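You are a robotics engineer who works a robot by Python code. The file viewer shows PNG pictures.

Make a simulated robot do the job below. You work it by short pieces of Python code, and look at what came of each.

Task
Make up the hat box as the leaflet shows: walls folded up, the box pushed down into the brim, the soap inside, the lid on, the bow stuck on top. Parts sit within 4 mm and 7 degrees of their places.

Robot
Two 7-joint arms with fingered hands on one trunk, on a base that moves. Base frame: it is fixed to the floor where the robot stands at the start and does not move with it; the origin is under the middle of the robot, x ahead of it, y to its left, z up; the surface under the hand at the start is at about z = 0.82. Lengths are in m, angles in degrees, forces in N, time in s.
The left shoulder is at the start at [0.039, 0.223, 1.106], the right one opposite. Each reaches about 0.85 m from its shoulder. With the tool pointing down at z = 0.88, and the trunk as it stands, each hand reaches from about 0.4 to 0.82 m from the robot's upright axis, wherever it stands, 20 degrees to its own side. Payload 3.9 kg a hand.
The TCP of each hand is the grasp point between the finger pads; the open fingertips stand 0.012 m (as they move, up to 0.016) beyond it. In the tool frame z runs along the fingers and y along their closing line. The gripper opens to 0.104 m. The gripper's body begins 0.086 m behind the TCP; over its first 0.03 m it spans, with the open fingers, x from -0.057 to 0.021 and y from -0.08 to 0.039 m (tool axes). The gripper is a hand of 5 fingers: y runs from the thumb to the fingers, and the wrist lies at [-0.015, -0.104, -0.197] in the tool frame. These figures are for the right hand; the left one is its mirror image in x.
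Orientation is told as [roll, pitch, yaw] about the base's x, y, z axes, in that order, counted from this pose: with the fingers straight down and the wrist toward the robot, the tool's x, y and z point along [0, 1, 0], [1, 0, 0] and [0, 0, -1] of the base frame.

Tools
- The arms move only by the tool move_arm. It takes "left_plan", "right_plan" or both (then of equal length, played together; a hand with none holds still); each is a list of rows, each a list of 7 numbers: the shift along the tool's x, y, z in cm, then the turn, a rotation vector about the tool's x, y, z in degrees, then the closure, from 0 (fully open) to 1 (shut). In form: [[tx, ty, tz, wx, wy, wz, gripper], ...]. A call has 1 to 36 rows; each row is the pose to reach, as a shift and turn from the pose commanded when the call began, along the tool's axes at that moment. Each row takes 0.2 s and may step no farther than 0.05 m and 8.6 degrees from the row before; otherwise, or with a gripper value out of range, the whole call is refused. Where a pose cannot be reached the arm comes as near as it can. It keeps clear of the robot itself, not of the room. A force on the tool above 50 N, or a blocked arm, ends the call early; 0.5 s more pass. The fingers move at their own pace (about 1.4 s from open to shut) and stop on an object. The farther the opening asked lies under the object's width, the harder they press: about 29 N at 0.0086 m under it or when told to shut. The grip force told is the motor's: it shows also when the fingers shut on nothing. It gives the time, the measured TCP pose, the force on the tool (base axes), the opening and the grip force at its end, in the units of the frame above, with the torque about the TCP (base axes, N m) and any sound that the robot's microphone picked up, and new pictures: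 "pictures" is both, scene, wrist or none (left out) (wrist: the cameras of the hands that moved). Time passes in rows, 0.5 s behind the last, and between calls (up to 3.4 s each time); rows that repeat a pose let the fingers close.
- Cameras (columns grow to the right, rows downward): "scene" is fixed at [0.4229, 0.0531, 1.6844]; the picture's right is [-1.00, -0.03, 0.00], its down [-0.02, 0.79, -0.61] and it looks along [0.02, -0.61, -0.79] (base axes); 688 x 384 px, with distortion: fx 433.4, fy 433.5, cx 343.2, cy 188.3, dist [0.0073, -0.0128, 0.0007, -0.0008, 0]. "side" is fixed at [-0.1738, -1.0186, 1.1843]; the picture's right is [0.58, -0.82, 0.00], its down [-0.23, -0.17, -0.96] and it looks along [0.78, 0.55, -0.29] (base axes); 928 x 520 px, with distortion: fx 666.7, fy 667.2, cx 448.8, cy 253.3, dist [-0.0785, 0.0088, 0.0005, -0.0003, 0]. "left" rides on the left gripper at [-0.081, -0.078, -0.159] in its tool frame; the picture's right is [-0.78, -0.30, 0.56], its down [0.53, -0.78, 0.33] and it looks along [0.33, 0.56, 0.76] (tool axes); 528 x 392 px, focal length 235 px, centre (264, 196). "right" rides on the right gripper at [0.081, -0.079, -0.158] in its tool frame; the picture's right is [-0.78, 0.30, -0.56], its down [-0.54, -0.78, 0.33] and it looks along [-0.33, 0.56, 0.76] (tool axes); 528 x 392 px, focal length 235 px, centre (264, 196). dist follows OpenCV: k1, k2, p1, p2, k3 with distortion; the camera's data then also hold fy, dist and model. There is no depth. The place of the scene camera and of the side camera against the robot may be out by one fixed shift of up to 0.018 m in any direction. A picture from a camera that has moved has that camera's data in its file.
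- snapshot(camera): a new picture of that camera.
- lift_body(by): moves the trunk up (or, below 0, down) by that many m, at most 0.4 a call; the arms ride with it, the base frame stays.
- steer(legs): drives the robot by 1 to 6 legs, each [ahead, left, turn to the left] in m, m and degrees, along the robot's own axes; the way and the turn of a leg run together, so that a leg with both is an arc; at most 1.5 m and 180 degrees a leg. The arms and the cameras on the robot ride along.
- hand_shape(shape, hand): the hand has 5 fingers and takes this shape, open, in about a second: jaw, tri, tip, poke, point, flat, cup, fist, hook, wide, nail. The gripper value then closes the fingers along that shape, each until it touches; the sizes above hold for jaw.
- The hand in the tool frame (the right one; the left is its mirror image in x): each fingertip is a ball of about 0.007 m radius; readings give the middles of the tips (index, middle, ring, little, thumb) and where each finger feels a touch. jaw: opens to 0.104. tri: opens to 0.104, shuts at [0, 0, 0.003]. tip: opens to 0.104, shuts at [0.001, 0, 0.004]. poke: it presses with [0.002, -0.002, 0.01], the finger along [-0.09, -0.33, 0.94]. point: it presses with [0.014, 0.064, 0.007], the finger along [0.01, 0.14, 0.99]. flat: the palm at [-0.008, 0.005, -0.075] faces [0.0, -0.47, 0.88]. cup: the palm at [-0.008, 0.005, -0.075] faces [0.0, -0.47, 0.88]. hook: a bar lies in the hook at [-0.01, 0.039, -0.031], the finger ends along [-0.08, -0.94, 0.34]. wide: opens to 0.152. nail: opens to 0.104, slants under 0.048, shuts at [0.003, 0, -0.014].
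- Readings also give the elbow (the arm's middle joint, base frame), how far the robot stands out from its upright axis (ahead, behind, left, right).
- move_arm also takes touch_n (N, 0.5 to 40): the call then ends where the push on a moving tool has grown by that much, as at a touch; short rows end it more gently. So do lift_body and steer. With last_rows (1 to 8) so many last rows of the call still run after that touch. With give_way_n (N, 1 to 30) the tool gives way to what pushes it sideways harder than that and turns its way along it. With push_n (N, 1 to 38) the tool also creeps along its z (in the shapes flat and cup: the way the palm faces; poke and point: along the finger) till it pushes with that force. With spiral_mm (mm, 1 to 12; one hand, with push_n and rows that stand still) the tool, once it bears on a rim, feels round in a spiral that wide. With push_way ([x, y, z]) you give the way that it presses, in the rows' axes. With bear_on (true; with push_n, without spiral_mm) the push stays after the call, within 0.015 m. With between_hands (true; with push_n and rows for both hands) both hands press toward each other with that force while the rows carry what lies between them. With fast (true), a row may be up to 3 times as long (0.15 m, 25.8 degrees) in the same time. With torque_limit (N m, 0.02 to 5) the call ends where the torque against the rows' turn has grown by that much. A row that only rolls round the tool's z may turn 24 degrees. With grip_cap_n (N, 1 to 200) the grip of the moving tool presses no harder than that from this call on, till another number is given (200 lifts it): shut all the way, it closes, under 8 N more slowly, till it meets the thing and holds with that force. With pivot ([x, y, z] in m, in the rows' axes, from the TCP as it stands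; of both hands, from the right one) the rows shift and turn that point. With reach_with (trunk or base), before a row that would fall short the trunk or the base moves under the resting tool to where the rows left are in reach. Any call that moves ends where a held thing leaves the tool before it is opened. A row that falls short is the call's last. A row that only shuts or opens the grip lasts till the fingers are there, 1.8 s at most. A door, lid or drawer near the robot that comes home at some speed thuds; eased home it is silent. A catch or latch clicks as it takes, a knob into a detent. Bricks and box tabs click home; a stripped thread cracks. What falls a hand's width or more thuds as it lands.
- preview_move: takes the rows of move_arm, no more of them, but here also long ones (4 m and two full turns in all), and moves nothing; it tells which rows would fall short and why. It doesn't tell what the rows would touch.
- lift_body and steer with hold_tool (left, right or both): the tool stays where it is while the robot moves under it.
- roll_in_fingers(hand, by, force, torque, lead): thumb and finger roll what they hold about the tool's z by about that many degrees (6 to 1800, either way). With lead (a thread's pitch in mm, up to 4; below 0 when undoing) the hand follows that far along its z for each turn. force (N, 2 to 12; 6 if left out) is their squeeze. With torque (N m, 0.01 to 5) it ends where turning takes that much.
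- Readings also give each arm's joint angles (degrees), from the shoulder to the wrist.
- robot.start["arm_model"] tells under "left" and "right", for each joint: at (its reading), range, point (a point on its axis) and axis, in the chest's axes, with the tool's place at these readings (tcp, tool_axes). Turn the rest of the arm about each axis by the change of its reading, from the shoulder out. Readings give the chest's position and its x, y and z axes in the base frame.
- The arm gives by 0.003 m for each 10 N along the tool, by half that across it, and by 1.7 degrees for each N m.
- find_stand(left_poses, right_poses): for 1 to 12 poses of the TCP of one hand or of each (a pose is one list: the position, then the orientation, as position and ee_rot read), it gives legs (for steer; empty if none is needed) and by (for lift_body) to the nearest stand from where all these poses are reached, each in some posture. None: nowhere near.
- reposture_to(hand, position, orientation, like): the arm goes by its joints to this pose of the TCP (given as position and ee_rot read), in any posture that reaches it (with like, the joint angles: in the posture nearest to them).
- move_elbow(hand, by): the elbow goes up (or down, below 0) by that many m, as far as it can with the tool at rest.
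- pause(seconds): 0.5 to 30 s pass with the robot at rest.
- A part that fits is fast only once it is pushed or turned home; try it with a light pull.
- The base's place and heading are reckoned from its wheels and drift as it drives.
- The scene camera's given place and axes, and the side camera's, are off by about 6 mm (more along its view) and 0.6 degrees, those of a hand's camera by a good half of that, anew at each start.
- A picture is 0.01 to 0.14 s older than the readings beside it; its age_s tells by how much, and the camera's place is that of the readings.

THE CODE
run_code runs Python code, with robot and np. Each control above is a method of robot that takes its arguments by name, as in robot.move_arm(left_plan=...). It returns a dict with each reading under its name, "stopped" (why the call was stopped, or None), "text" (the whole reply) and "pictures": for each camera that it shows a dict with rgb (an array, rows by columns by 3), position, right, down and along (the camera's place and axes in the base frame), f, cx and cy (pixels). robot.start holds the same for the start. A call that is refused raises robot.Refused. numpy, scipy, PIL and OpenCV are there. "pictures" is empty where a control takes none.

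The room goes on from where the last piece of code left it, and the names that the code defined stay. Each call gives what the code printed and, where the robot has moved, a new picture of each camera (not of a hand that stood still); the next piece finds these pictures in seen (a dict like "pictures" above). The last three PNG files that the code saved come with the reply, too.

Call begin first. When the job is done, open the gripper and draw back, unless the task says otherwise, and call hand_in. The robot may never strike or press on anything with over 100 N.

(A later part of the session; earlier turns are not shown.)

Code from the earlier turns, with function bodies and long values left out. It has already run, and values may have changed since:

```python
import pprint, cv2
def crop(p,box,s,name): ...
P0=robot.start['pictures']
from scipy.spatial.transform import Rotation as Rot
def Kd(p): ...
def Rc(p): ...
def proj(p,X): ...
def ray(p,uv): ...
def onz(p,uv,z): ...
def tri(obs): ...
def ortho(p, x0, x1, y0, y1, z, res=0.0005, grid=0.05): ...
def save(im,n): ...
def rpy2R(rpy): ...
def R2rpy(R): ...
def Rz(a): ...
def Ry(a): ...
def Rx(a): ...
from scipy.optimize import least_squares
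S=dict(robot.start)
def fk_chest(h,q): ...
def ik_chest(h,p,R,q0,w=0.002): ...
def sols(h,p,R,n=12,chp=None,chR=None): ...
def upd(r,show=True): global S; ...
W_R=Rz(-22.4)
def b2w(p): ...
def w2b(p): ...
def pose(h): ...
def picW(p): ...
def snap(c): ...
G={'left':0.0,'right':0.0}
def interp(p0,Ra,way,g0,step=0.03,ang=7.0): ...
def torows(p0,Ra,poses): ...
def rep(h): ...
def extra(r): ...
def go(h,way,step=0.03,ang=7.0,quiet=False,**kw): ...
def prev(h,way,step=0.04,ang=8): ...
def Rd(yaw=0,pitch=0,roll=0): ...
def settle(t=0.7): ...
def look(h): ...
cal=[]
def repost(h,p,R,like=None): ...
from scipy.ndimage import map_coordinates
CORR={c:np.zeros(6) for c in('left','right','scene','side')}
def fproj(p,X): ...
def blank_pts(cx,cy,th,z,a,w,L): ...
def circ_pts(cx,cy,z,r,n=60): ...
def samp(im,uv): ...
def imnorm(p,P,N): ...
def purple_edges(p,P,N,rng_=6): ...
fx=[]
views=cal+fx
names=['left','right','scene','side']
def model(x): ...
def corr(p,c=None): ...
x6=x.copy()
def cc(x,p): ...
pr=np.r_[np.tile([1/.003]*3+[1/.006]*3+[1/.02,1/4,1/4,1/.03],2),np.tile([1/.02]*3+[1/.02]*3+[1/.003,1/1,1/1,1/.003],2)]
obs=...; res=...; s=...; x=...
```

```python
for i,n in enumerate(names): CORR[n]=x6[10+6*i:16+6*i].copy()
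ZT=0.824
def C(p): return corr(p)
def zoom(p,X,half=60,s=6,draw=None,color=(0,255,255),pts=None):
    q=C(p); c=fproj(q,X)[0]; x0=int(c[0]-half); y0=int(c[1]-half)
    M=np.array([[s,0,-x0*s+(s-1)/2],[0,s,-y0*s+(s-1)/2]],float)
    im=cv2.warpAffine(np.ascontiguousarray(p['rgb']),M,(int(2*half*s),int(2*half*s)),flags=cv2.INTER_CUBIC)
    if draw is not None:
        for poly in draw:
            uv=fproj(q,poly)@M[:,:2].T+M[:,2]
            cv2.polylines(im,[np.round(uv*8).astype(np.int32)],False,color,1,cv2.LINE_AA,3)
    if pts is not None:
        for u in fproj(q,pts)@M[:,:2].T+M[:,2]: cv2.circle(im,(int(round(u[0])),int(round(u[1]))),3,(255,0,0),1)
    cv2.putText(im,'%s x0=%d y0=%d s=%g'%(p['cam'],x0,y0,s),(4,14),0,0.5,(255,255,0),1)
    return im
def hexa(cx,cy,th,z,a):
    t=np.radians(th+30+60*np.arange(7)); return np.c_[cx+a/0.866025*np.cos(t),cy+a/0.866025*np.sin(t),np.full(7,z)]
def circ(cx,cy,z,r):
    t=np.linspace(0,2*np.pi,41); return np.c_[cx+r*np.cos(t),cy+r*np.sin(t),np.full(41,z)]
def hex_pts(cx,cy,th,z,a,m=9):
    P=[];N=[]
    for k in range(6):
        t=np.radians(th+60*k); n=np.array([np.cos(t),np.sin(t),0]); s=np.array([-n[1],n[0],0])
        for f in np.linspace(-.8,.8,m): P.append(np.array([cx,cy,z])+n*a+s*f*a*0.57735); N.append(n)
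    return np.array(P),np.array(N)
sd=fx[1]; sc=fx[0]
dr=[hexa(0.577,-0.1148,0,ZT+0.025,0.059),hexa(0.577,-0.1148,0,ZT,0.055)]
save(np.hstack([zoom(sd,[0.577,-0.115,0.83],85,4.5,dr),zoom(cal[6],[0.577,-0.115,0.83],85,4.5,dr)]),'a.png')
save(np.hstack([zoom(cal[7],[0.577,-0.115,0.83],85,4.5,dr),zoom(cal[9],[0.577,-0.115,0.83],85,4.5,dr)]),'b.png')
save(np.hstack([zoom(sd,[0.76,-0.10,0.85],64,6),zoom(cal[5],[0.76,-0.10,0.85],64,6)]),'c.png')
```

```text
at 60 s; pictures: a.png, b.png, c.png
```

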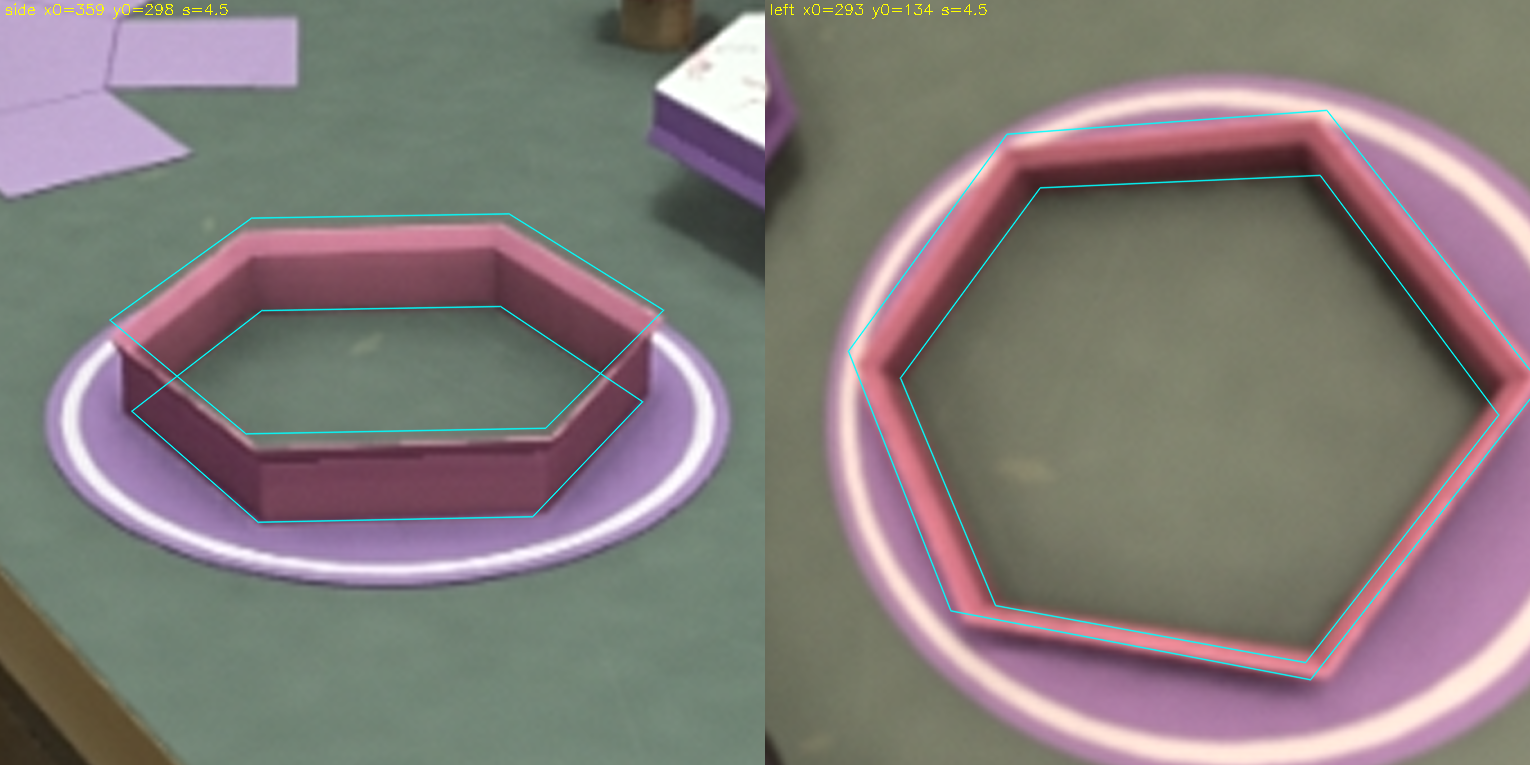

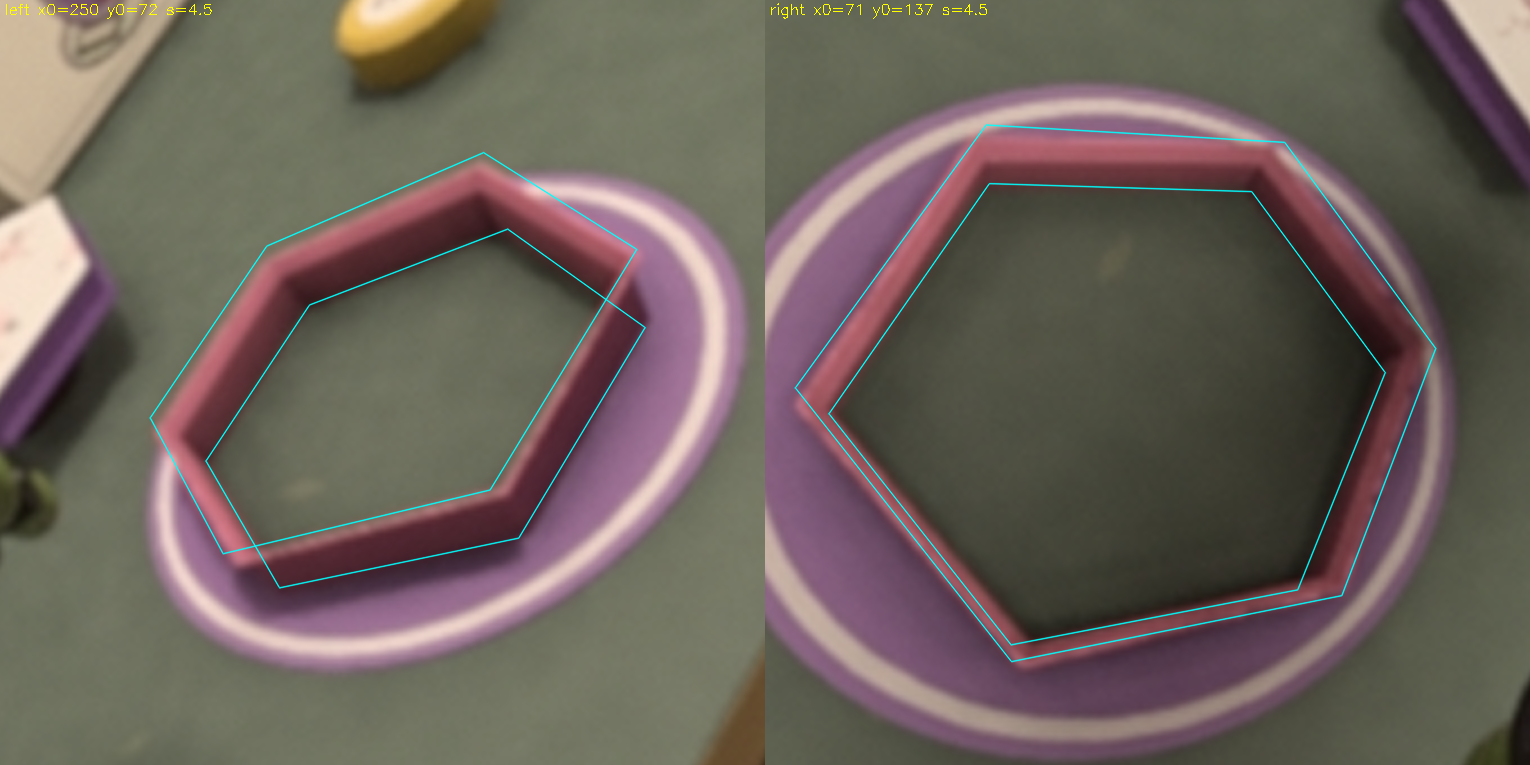

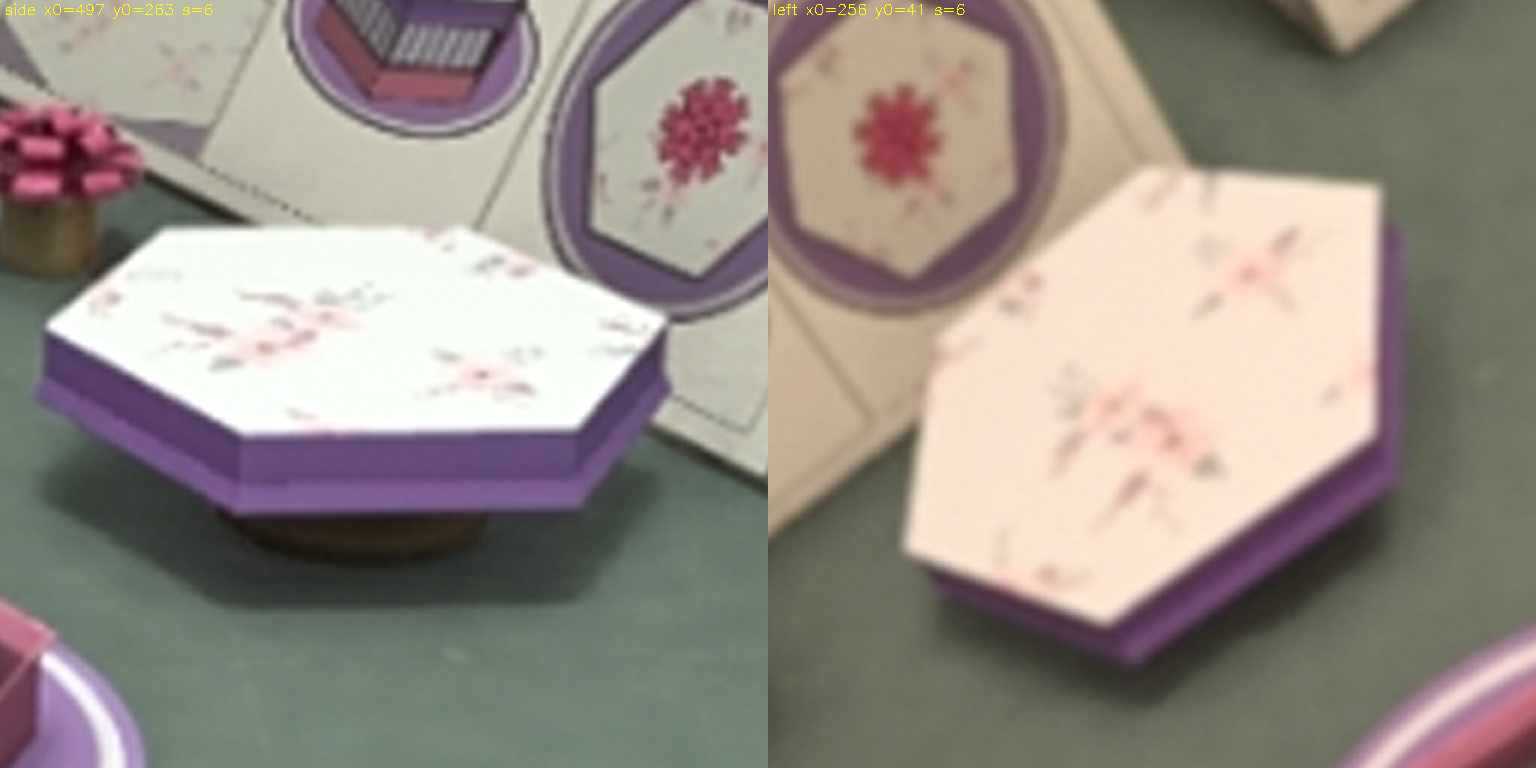

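```python
def zp(x0,y0,s,pts,off=0): return [np.array([(u-off-(s-1)/2)/s+x0,(v-(s-1)/2)/s+y0]) for u,v in pts]
def fit_hex(obs,x0):
    def res(x):
        H=hexa(*x)[:6]; r=[]
        for p,pts in obs:
            uv=fproj(C(p),H)
            for q in pts: d=uv-q; r.append(d[np.argmin((d**2).sum(1))])
        return np.concatenate(r)
    s=least_squares(res,x0,x_scale=[.001,.001,1,.001,.001]); return s.x,np.sqrt(np.mean(s.fun**2))
ob=[(sd,zp(359,298,4.5,[(240,232),(503,224),(664,320),(555,441),(256,450),(110,336)])),
    (cal[6],zp(293,134,4.5,[(1004,145),(1320,114),(1328,681),(957,622),(852,365)],765)),
    (cal[7],zp(250,72,4.5,[(478,161),(641,258),(506,495),(236,568),(154,432),(264,258)])),
    (cal[9],zp(71,137,4.5,[(975,138),(1275,143),(1435,345),(1343,597),(1022,671),(795,403)],765))]
print('collar top',fit_hex(ob,[0.577,-0.115,0,0.846,0.058]))
ob=[(sd,zp(359,298,4.5,[(252,256),(495,249)])),(cal[6],zp(293,134,4.5,[(1025,174),(1306,144),(1505,385),(892,371)],765)),(cal[9],zp(71,137,4.5,[(985,163),(1258,167),(1400,353)],765)),(cal[7],zp(250,72,4.5,[(478,192),(285,281),(183,441)]))]
print('collar neck',fit_hex(ob,[0.577,-0.115,0,0.84,0.055]))
ob=[(sd,zp(497,263,6,[(165,228),(460,228),(668,322),(580,428),(243,435),(45,329)])),(cal[5],zp(256,41,6,[(1142,166),(1382,185),(1378,436),(1110,627),(902,550),(936,340)],768))]
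LID,e=fit_hex(ob,[0.76,-0.10,0,0.865,0.056]); print('lid top',LID,e)
ob=[(sd,zp(497,263,6,[(673,392),(584,509),(236,515),(35,399)])),(cal[5],zp(256,41,6,[(1405,232),(1402,486),(1135,667)],768))]
print('lid skirt',fit_hex(ob,[0.76,-0.10,0,0.85,0.059]))
ob=[(sd,zp(497,263,6,[(664,370),(577,479),(241,485),(44,377)]))]
print('lid knee',fit_hex(ob,[0.76,-0.10,0,0.85,0.056]))
save(np.hstack([zoom(sd,[0.66,-0.27,0.835],40,9),zoom(cal[8],[0.66,-0.27,0.835],40,9)]),'a.png')
save(np.hstack([zoom(sd,[0.785,0.06,0.845],30,12),zoom(cal[4],[0.785,0.06,0.845],30,12)]),'b.png')
save(np.hstack([zoom(sc,[0.785,0.06,0.845],30,12),zoom(cal[9],[0.785,0.06,0.845],30,12)]),'c.png')
```

```text
collar top (array([ 0.5771, -0.1148,  1.8601,  0.845 ,  0.0595]), np.float64(0.5239382908030092))
collar neck (array([ 0.5761, -0.1149,  1.9567,  0.8399,  0.0542]), np.float64(0.7319472545054088))
lid top [ 0.7544 -0.0955 -0.6113  0.8646  0.0576] 0.3999550990501694
lid skirt (array([ 0.7547, -0.0953, -0.6633,  0.8482,  0.0594]), np.float64(0.4899212562513236))
lid knee (array([ 2.9684,  2.3633, -0.4799, -0.5004,  0.2963]), np.float64(0.2891429688829108))
at 60 s; pictures: a.png, b.png, c.png
```

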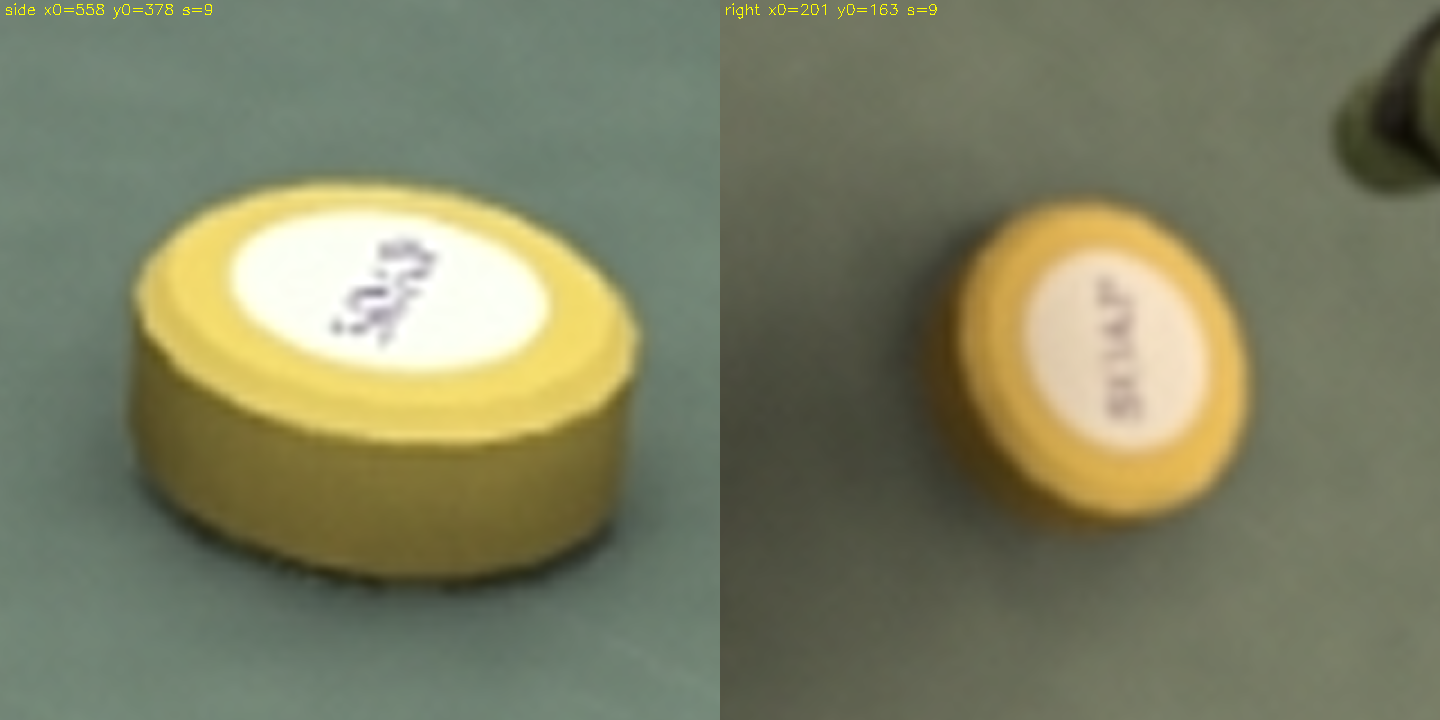

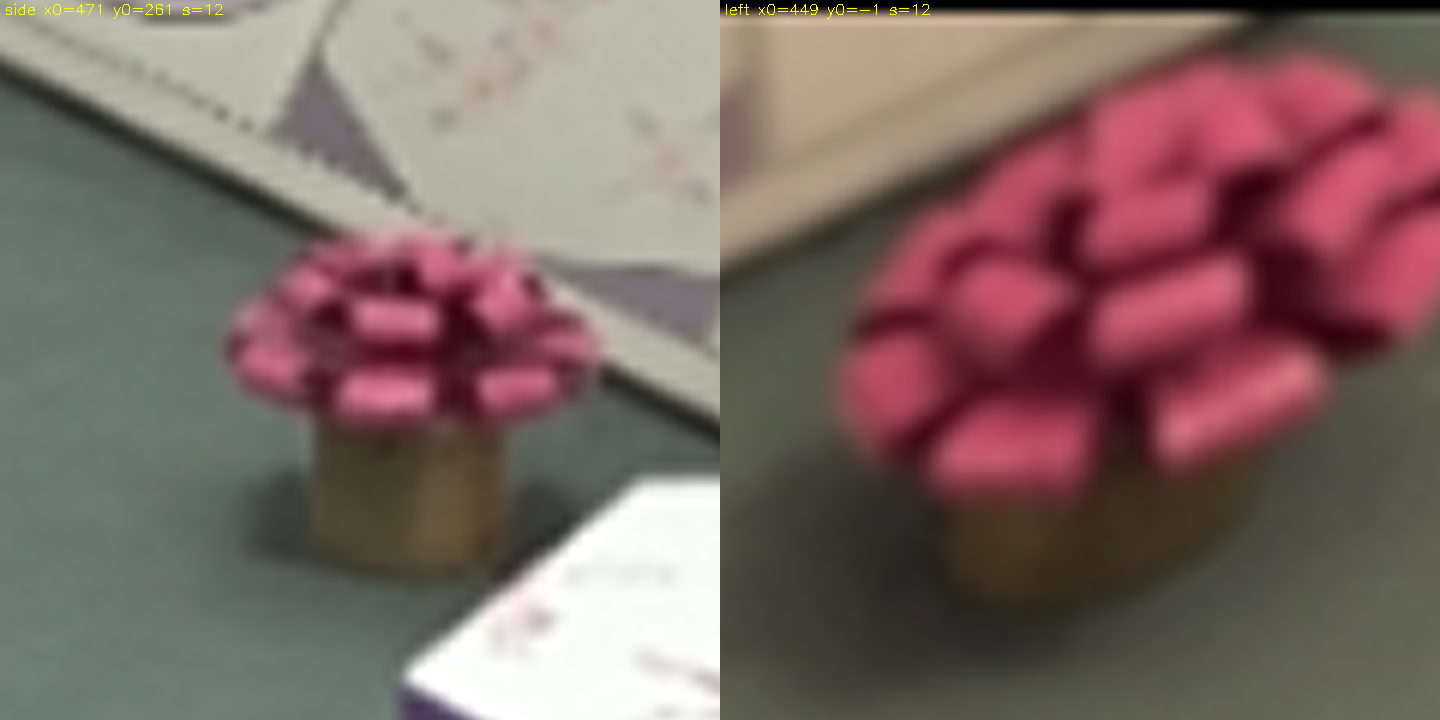

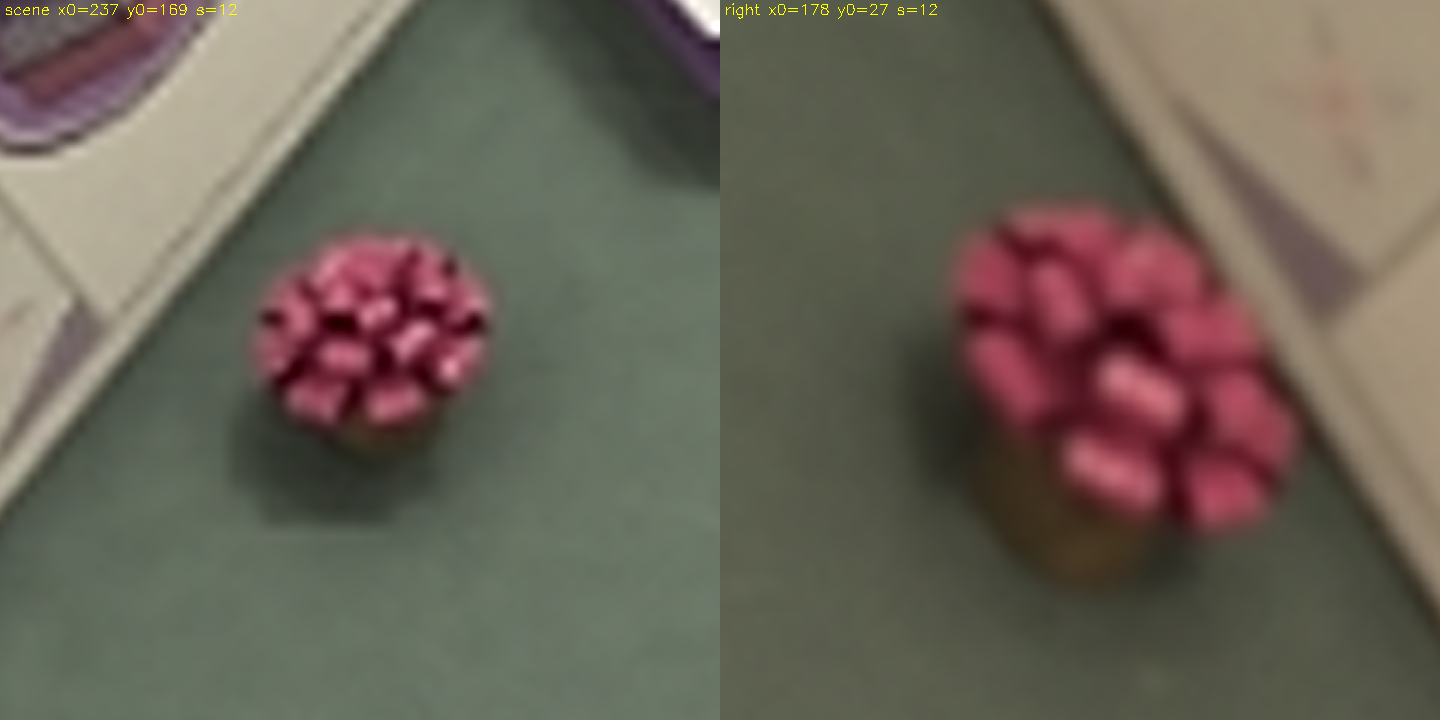

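```python
def shape(h,s):
    r=upd(robot.hand_shape(shape=s,hand=h)); G[h]=0.0; extra(r); return r
def grip(h,g,n=1,**kw):
    r=upd(robot.move_arm(**{h+'_plan':[[0,0,0,0,0,0,float(g)]]*n},**kw)); G[h]=g; extra(r); return r
def profile(p,h,plane,off=0.0,res=0.0004):
    # rectify picture onto a tool plane; horizontal axis = tool y (plane 'yz') or x
    q=C(p); p0,R=pose(h); a=np.arange(-0.10,0.10,res); zz=np.arange(-0.13,0.03,res)
    A,Z=np.meshgrid(a,zz)
    T=np.c_[np.full(A.size,off),A.ravel(),Z.ravel()] if plane=='yz' else np.c_[A.ravel(),np.full(A.size,off),Z.ravel()]
    uv=fproj(q,T@R.T+p0).astype(np.float32)
    im=cv2.remap(np.ascontiguousarray(p['rgb']),uv[:,0].reshape(A.shape),uv[:,1].reshape(A.shape),cv2.INTER_CUBIC)
    im=(255*(im/255.)**0.7).astype(np.uint8)
    ov=im.copy()
    for g in np.arange(-0.10,0.101,0.02):
        c=int(round((g+0.10)/res)); cv2.line(ov,(c,0),(c,im.shape[0]),(255,255,0),1); cv2.putText(im,'%d'%round(g*1000),(c+2,12),0,0.4,(255,0,0),1)
    for g in np.arange(-0.12,0.03,0.02):
        c=int(round((g+0.13)/res)); cv2.line(ov,(0,c),(im.shape[1],c),(255,255,0),1); cv2.putText(im,'%d'%round(g*1000),(2,c-2),0,0.4,(255,0,0),1)
    return cv2.addWeighted(im,.75,ov,.25,0)
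go('right',[([0.52,-0.27,1.06],Rd(-32))])
ims=[]
for sh,g in (('poke',0),('point',0),('tip',0.45),('tip',1),('jaw',0.45),('jaw',1)):
    if S['right_shape']!=sh: shape('right',sh)
    if g: grip('right',g)
    settle(); print(sh,g,S['right_grip_width'],S['right_fingertips'])
    ims.append(profile(snap('side'),'right','yz'))
save(np.vstack([np.hstack(ims[:3]),np.hstack(ims[3:])]),'a.png')
```

```text
>> right joints allow a turn about the tool's z of: [100.0, -160.0]
right p [ 0.52   -0.2666  1.0615] rpy [ -0.5  -0.2 -32.3] F [ 0.1 -0.2  0.3] w 0.1035 gf 0.0 q [101.9, 48.0, -68.7, 104.9, 61.1, -110.2, 76.6]
poke 0 0.0 [[0.0016, 0.0015, 0.0029], [-0.0084, -0.0038, -0.0479], [-0.0248, -0.0073, -0.055], [-0.038, -0.0074, -0.0627], [0.0068, -0.0032, -0.0407]]
point 0 0.0 [[0.014, 0.0627, -0.0004], [-0.0099, -0.0073, -0.057], [-0.0256, -0.0091, -0.0625], [-0.0366, -0.0105, -0.0668], [0.0182, 0.0309, -0.0271]]
  >> left_mean force: [0.17, 0.19, 0.11] | right_mean force: [-0.09, 0.03, 0.08] | right joints allow a turn about the tool's z of: [100.0, -160.0]
tip 0.45 0.0562 [[-0.0004, 0.0348, 0.0039], [-0.0085, -0.0028, -0.0474], [-0.0249, -0.007, -0.0549], [-0.0372, -0.008, -0.0619], [-0.0003, -0.036, 0.0039]]
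  >> left_mean force: [-0.03, 0.04, -0.11] | right_mean force: [-0.11, -0.12, 0.13] | right joints allow a turn about the tool's z of: [100.0, -160.0]
tip 1 0.0 [[0.0013, 0.0008, 0.0029], [-0.0094, -0.0036, -0.054], [-0.0257, -0.0071, -0.0622], [-0.0364, -0.0068, -0.0669], [-0.0043, -0.0026, 0.0011]]
  >> left_mean force: [0.23, -0.21, -0.06] | right_mean force: [0.05, -0.01, 0.05] | right joints allow a turn about the tool's z of: [100.0, -160.0]
jaw 0.45 0.0576 [[0.0054, 0.0363, 0.0048], [-0.0107, 0.0359, 0.0038], [-0.0271, 0.0356, 0.0008], [-0.0432, 0.0375, -0.0127], [0.0003, -0.0365, 0.0031]]
  >> left_mean force: [-0.19, 0.06, 0.17] | right_mean force: [-0.1, 0.12, -0.03] | right joints allow a turn about the tool's z of: [100.0, -160.0]
jaw 1 0.0 [[0.0072, 0.0037, 0.0047], [-0.0086, 0.0026, 0.0033], [-0.0275, 0.0033, 0.0005], [-0.0428, 0.0055, -0.0112], [-0.0002, -0.0015, 0.0009]]
at 79 s; pictures: scene, right, side, a.png
```

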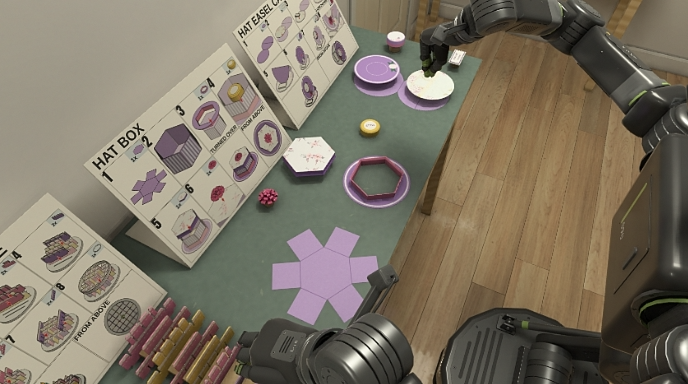

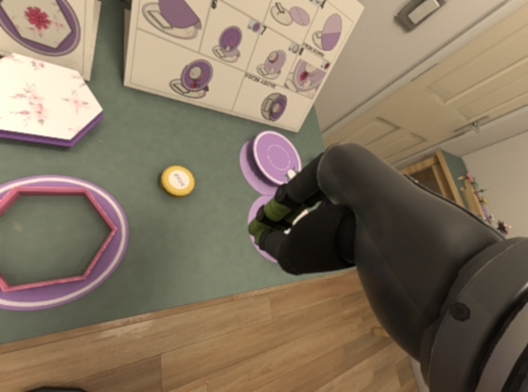

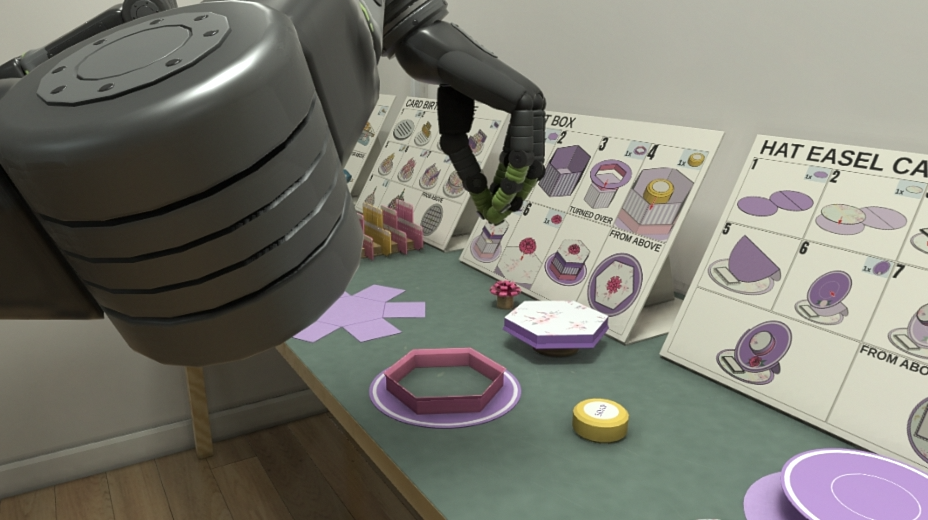

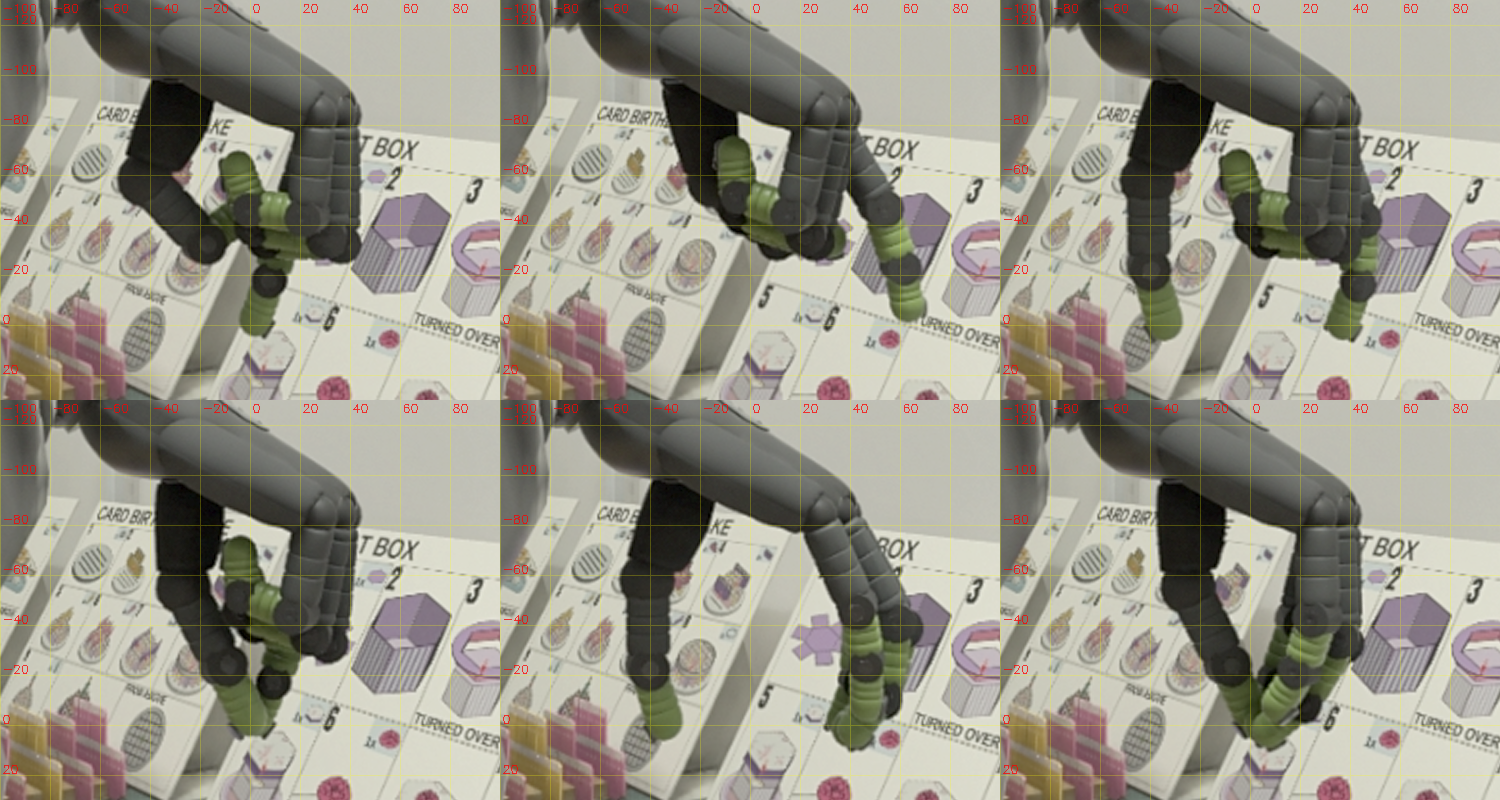

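```python
def edge_x(p,ys,z=0.823):
    out=[]
    q=C(p)
    for y in ys:
        xs=np.arange(0.44,0.50,0.0003); uv=fproj(q,np.c_[xs,np.full(len(xs),y),np.full(len(xs),z)])
        if uv.min()<2 or uv[:,0].max()>p['rgb'].shape[1]-3 or uv[:,1].max()>p['rgb'].shape[0]-3: out.append(np.nan); continue
        c=samp(p['rgb'],uv); sg=c[:,0]-c[:,1]; m=(sg[:20].mean()+sg[-15:].min())/2
        j=np.where(np.diff((sg>m).astype(int))==-1)[0]; out.append(xs[j[0]] if len(j) else np.nan)
    return np.array(out)
ys=[-0.3,-0.2,-0.1,0,0.05,0.1,0.25]
for p in (sd,cal[3],cal[5],cal[7],cal[8],cal[10],cal[13]): print(p['cam'],edge_x(p,ys))
grip('right',0.0)
go('right',[([0.48,-0.30,1.05],Rd(0))])
shape('left','tip'); grip('left',0.38)
BL=np.array([0.5814,0.1646])
go('left',[([0.56,0.22,1.0],Rd(5)),([BL[0],BL[1],0.87],Rd(5))]); settle(); go('left',[([BL[0],BL[1],0.85],Rd(5))],step=0.01); settle(); rep('left'); print(S['left_fingertips'])
```

```text
side [   nan 0.4631 0.443  0.4658 0.4667 0.4547 0.4688]
left [   nan 0.4628 0.4622 0.4649    nan    nan    nan]
left [   nan    nan 0.4496 0.4649    nan    nan    nan]
left [   nan 0.4622 0.4628 0.4661 0.4667    nan    nan]
right [0.4613 0.4625    nan    nan    nan    nan    nan]
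right [   nan    nan    nan 0.4643 0.4646    nan    nan]
right [   nan    nan    nan    nan    nan    nan 0.4682]
  >> left_mean force: [0.0, -0.23, 0.15] | right_mean force: [0.22, -0.09, -0.06] | right joints allow a turn about the tool's z of: [100.0, -160.0]
  >> right joints allow a turn about the tool's z of: [150.0, -160.0]
right p [ 0.479  -0.3019  1.0485] rpy [ 0.2 -0.3 -0.2] F [-0.4  0.5  0.2] w 0.1032 gf 0.0 q [97.4, 66.9, -65.1, 114.0, 74.4, -87.8, 44.6]
  >> left_mean force: [0.23, -0.13, -0.07] | right_mean force: [0.26, -0.1, -0.1] | left joints allow a turn about the tool's z of: [100.0, -140.0]
  >> left joints allow a turn about the tool's z of: [140.0, -130.0]
left p [0.5821 0.1622 0.866 ] rpy [0.1 0.2 5. ] F [-0.2  0.  -0.8] w 0.0668 gf 0.0 q [83.4, 38.5, -80.6, 97.4, 47.3, -76.5, 66.1]
  >> left joints allow a turn about the tool's z of: [140.0, -130.0]
left p [0.5828 0.1642 0.851 ] rpy [0.1 0.2 5. ] F [-1.  -0.6  0.1] w 0.0668 gf 0.0 q [82.0, 38.7, -81.0, 97.3, 45.9, -75.3, 66.5]
left p [0.5826 0.1628 0.8521] rpy [0.1 0.2 5. ] F [ 0.4  0.4 -0.4] w 0.0668 gf 0.1 q [81.9, 38.7, -81.0, 97.2, 45.9, -75.2, 66.5]
[[-0.0001, 0.0385, 0.0048], [0.009, -0.0036, -0.0475], [0.0249, -0.0072, -0.0546], [0.0358, -0.0084, -0.0612], [0.0003, -0.04, 0.0036]]
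at 90 s; pictures: scene, right, left, side
```

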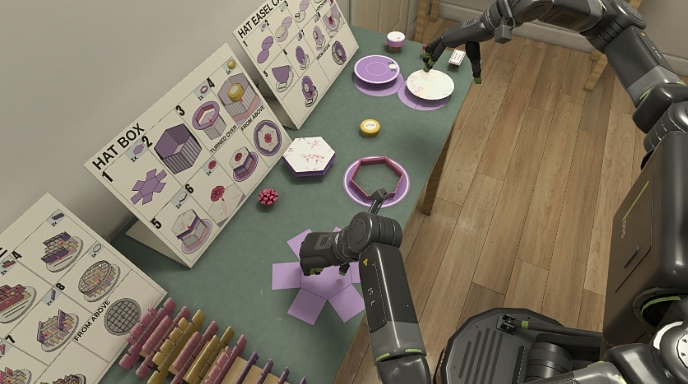

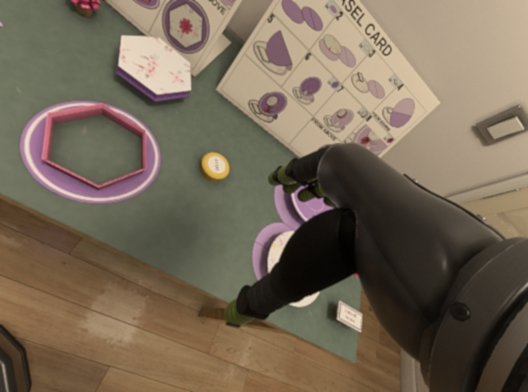

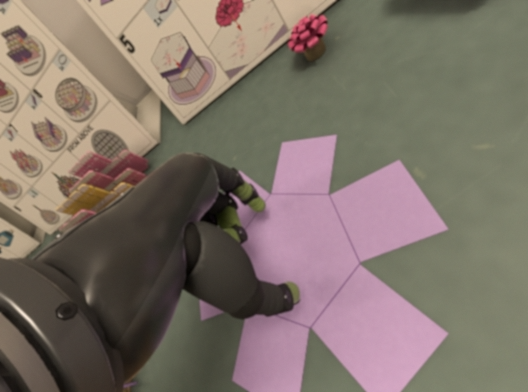

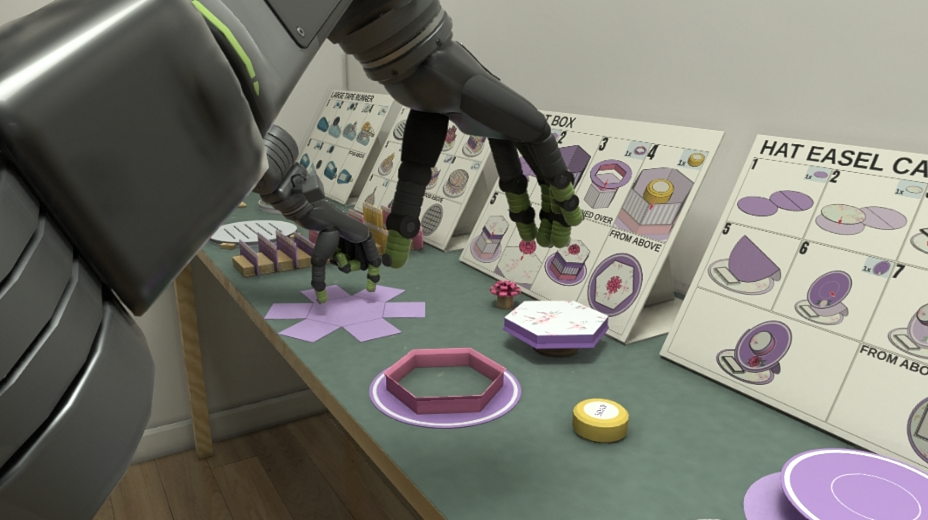

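```python
def tips(h):
    p,R=pose(h); return np.array(S[h+'_fingertips'])@R.T+p
def meanF(h,t=1.0):
    r=settle(t); k=h+'_mean force'
    return W_R.T@np.array(r[k] if k in r else r[h+'_ft_force'])
go('left',[([BL[0],BL[1],0.845],Rd(5,-0.8))],step=0.01)
r=go('left',[([BL[0],BL[1],0.828],Rd(5,-0.8))],step=0.001,touch_n=2.5)
print(meanF('left')); rep('left'); print(tips('left')); print(r['text'])
```

```text
>> left joints allow a turn about the tool's z of: [140.0, -130.0]
left p [0.58   0.1669 0.8461] rpy [ 0. -1.  5.] F [ 0.   1.  -0.9] w 0.0668 gf 0.1 q [80.9, 39.5, -81.3, 98.4, 43.9, -74.4, 67.7]
STOPPED: stopped in row 16 (left hand): the force on the tool changed by as much as was asked; the commanded pose now lies on the row's line, as far along as the tool got
  >> left joints allow a turn about the tool's z of: [140.0, -130.0] | stopped in row 16 (left hand): the force on the tool changed by as much as was asked; the commanded pose now lies on the row's line, as far along as the tool got
left p [0.5827 0.1676 0.8332] rpy [ 0.  -0.9  5. ] F [ 0.1 -0.1 -0.4] w 0.0653 gf 0.1 q [79.6, 39.1, -81.6, 97.2, 42.9, -73.1, 67.6]
[-0.2823  0.0026  0.07  ]
left p [0.5828 0.1677 0.8334] rpy [ 0.  -0.9  5. ] F [-1.  -0.8  0.8] w 0.0678 gf 0.0 q [79.7, 39.2, -81.6, 97.2, 42.8, -73.1, 67.6]
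[[0.6212 0.171  0.8292]
 [0.5776 0.1763 0.8808]
 [0.5726 0.1918 0.8879]
 [0.5703 0.2026 0.8945]
 [0.5429 0.1645 0.8292]]
t: 94.7
left_position: [0.4817, -0.3643, 0.8332]
left_ee_rot: [0.0, -0.9, -17.4]
left_ft_force: [0.1, -0.1, -0.4]
left_ft_torque: [0.02, 0.02, 0.0]
left_grip_width: 0.0653
left_finger_force: 0.1
left_shape: tip
left_fingertips: [[-0.0001, 0.0385, 0.0048], [0.009, -0.0036, -0.0475], [0.0249, -0.0072, -0.0546], [0.0358, -0.0084, -0.0612], [0.0003, -0.04, 0.0036]]
left_joint angles: [79.6, 39.1, -81.6, 97.2, 42.9, -73.1, 67.6]
left_elbow: [0.3102, -0.0215, 1.0371]
right_position: [0.2075, -0.7608, 1.0476]
right_ee_rot: [0.2, -0.3, -22.6]
right_ft_force: [-0.7, 0.8, 0.0]
right_ft_torque: [-0.02, -0.01, -0.01]
right_grip_width: 0.1032
right_finger_force: 0.0
right_shape: jaw
right_fingertips: [[0.0062, 0.0577, 0.0028], [-0.0115, 0.0589, 0.0042], [-0.0279, 0.059, 0.0004], [-0.0444, 0.0567, -0.0187], [0.0004, -0.0594, 0.0005]]
right_joint angles: [97.4, 66.9, -65.0, 114.0, 74.5, -87.9, 44.6]
right_elbow: [-0.1491, -0.8421, 1.1154]
left joints allow a turn about the tool's z of: [140.0, -130.0]
trunk travel left (down, up): [-0.226, 0.166]
robot x, y, heading: [-0.1209, -0.2972, -22.4]
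stands out: [0.642, 0.404, 0.484, 0.592]
chest position: [-0.1223, -0.2944, 1.1095]
chest axes: [[0.92, -0.3788, -0.1008], [0.3808, 0.9247, 0.0007], [0.0929, -0.0391, 0.9949]]
stopped in row 16 (left hand): the force on the tool changed by as much as was asked; the commanded pose now lies on the row's line, as far along as the tool got
at 96 s; pictures: scene, left, side
```

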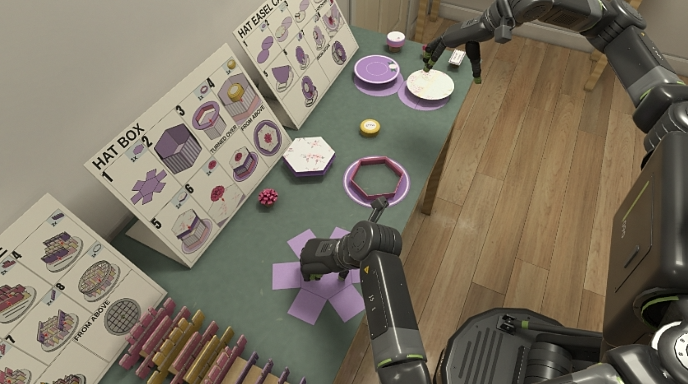

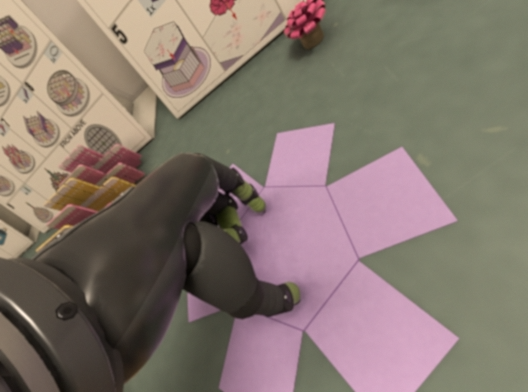

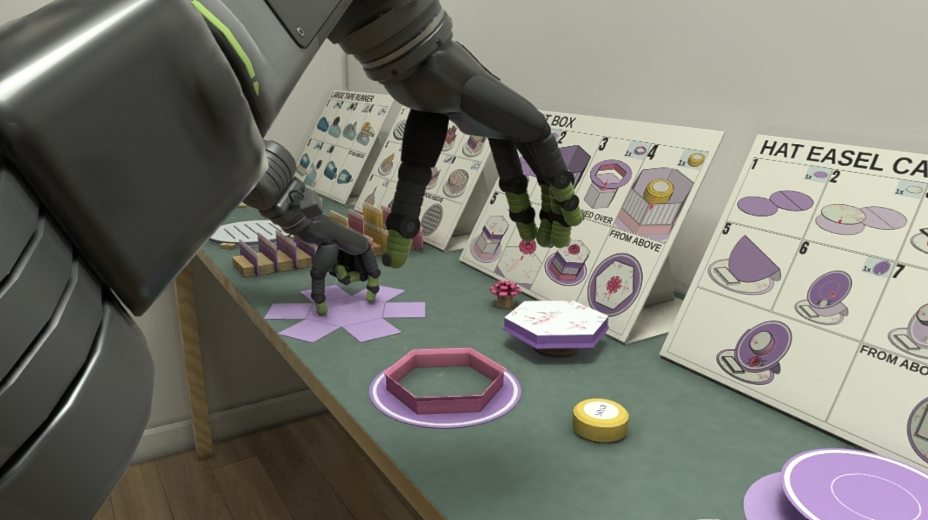

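```python
CMD={h:pose(h) for h in('left','right')}
def sync(h): CMD[h]=pose(h)
def go(h,way,step=0.03,ang=7.0,quiet=False,**kw):
    poses=interp(*CMD[h],way,G[h],step,ang); r=None
    while poses:
        chunk,poses=poses[:36],poses[36:]
        p0,Ra=CMD[h]
        r=upd(robot.move_arm(**{h+'_plan':torows(p0,Ra,chunk)},**kw)); G[h]=chunk[-1][2]
        extra(r)
        CMD[h]=(chunk[-1][0].copy(),chunk[-1][1].copy())
        if r['stopped']:
            # commanded pose lies on the path, about where the tool is
            pm,Rm=pose(h); path=[(p0,Ra)]+[(c[0],c[1]) for c in chunk]; best=None
            for (a,A),(b,B) in zip(path[:-1],path[1:]):
                for f in np.linspace(0,1,21):
                    pp=a+(b-a)*f; RR=A@Rot.from_rotvec(Rot.from_matrix(A.T@B).as_rotvec()*f).as_matrix()
                    d=np.linalg.norm(pp-pm)+0.05*Rot.from_matrix(RR.T@Rm).magnitude()
                    if best is None or d<best[0]: best=(d,pp,RR)
            CMD[h]=(best[1],best[2]) if best[0]<0.005 else (pm,Rm)
            break
        if 'push_n' in kw:
            pm,Rm=pose(h); z=CMD[h][1][:,2]; CMD[h]=(CMD[h][0]+z*((pm-CMD[h][0])@z),CMD[h][1])
    if not quiet: rep(h); print('    meas-cmd mm',np.round((pose(h)[0]-CMD[h][0])*1000,1))
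    return r
def extra(r):
    skip=('t:','trunk travel','robot x','stands out','chest ','stopped in')+tuple(h+k for h in('left','right') for k in('_position','_ee','_ft_force:','_ft_torque','_grip_w','_finger_f','_shape','_fingertips','_joint','_elbow',' joints allow'))
    keep=[l for l in r['text'].split('\n') if not l.startswith(skip)]
    if keep: print('  >>',' | '.join(keep))
def prev(h,way,step=0.04,ang=8):
    poses=interp(*CMD[h],way,G[h],step,ang)
    print(robot.preview_move(**{h+'_plan':torows(*CMD[h],poses[:36])})['text'])
_rp=repost
def repost(h,p,R,like=None):
    r=_rp(h,p,R,like); CMD[h]=(np.array(p,float),R) if not r['stopped'] else pose(h); return r
r=go('left',[(None,None,None,8)],push_n=4)
print(tips('left')); print(W_R.T@np.array(S['left_ft_torque']))
```

```text
>> left_mean force: [0.23, 0.18, 3.52] | left_touch: [[-0.0034, 0.0428, 0.0121], -, -, -, [-0.0043, -0.0458, 0.0109]] | right_mean force: [-0.06, 0.02, -0.1]
left p [0.5827 0.1668 0.8323] rpy [-0.1 -0.8  5. ] F [-0.6 -0.   2.8] w 0.0642 gf 0.0 q [79.5, 39.0, -81.5, 97.0, 42.9, -73.0, 67.5]
    meas-cmd mm [-0.1 -0.9 -0. ]
[[0.6211 0.1701 0.828 ]
 [0.5777 0.1755 0.8797]
 [0.5726 0.191  0.8868]
 [0.5703 0.2018 0.8933]
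 [0.5417 0.1629 0.8289]]
[ 0.0043  0.1208 -0.02  ]
at 98 s; pictures: scene, left, side
```

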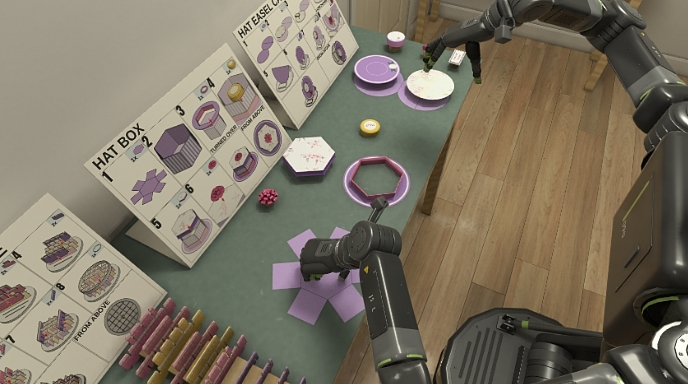

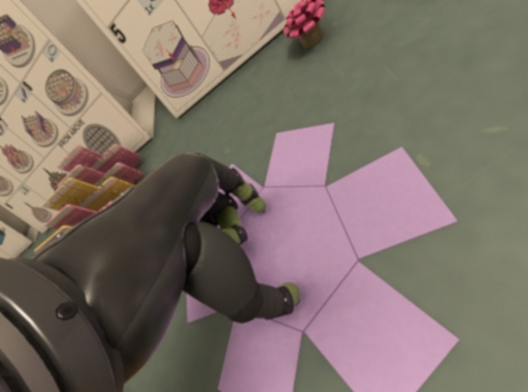

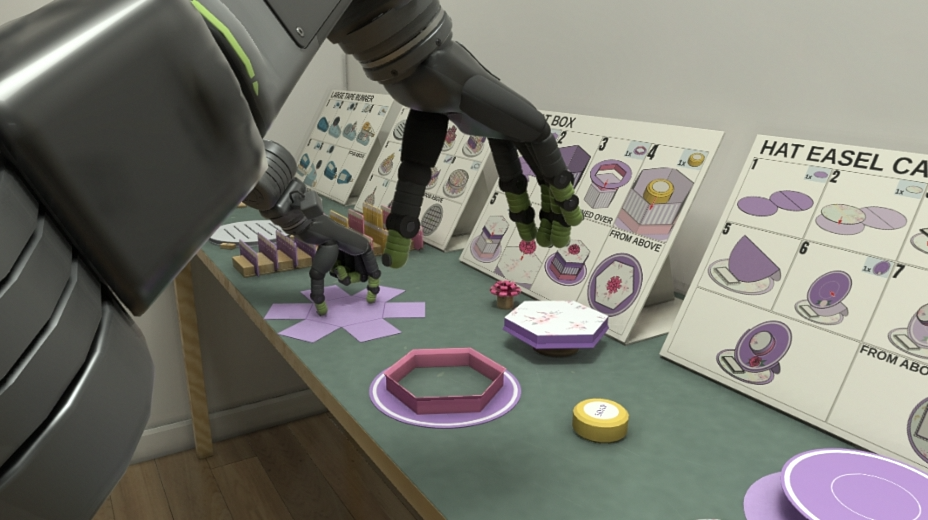

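```python
dz=-0.0027
for c,p in (('left',cal[0]),('right',cal[8]),('scene',sc),('side',sd)):
    CORR[c][:3]+=Rc(p)@np.array([0,0,dz])
ZT=0.821
r=go('left',[(None,Rd(5,-0.1),None,3),(None,None,None,6)],push_n=4)
print(W_R.T@np.array(S['left_ft_torque']))
```

```text
>> left_mean force: [-0.05, -0.28, 3.77] | left_touch: [-, -, -, -, [-0.0041, -0.0414, 0.0111]] | right_mean force: [0.02, 0.02, 0.13]
left p [0.5835 0.1665 0.8325] rpy [-0.3 -0.3  4.9] F [1.1 0.3 3.1] w 0.0578 gf 0.0 q [79.5, 39.0, -81.2, 96.5, 43.7, -72.8, 66.9]
    meas-cmd mm [ 0.7 -1.2  0. ]
[-0.0435  0.0794 -0.04  ]
at 100 s; pictures: scene, left, side
```

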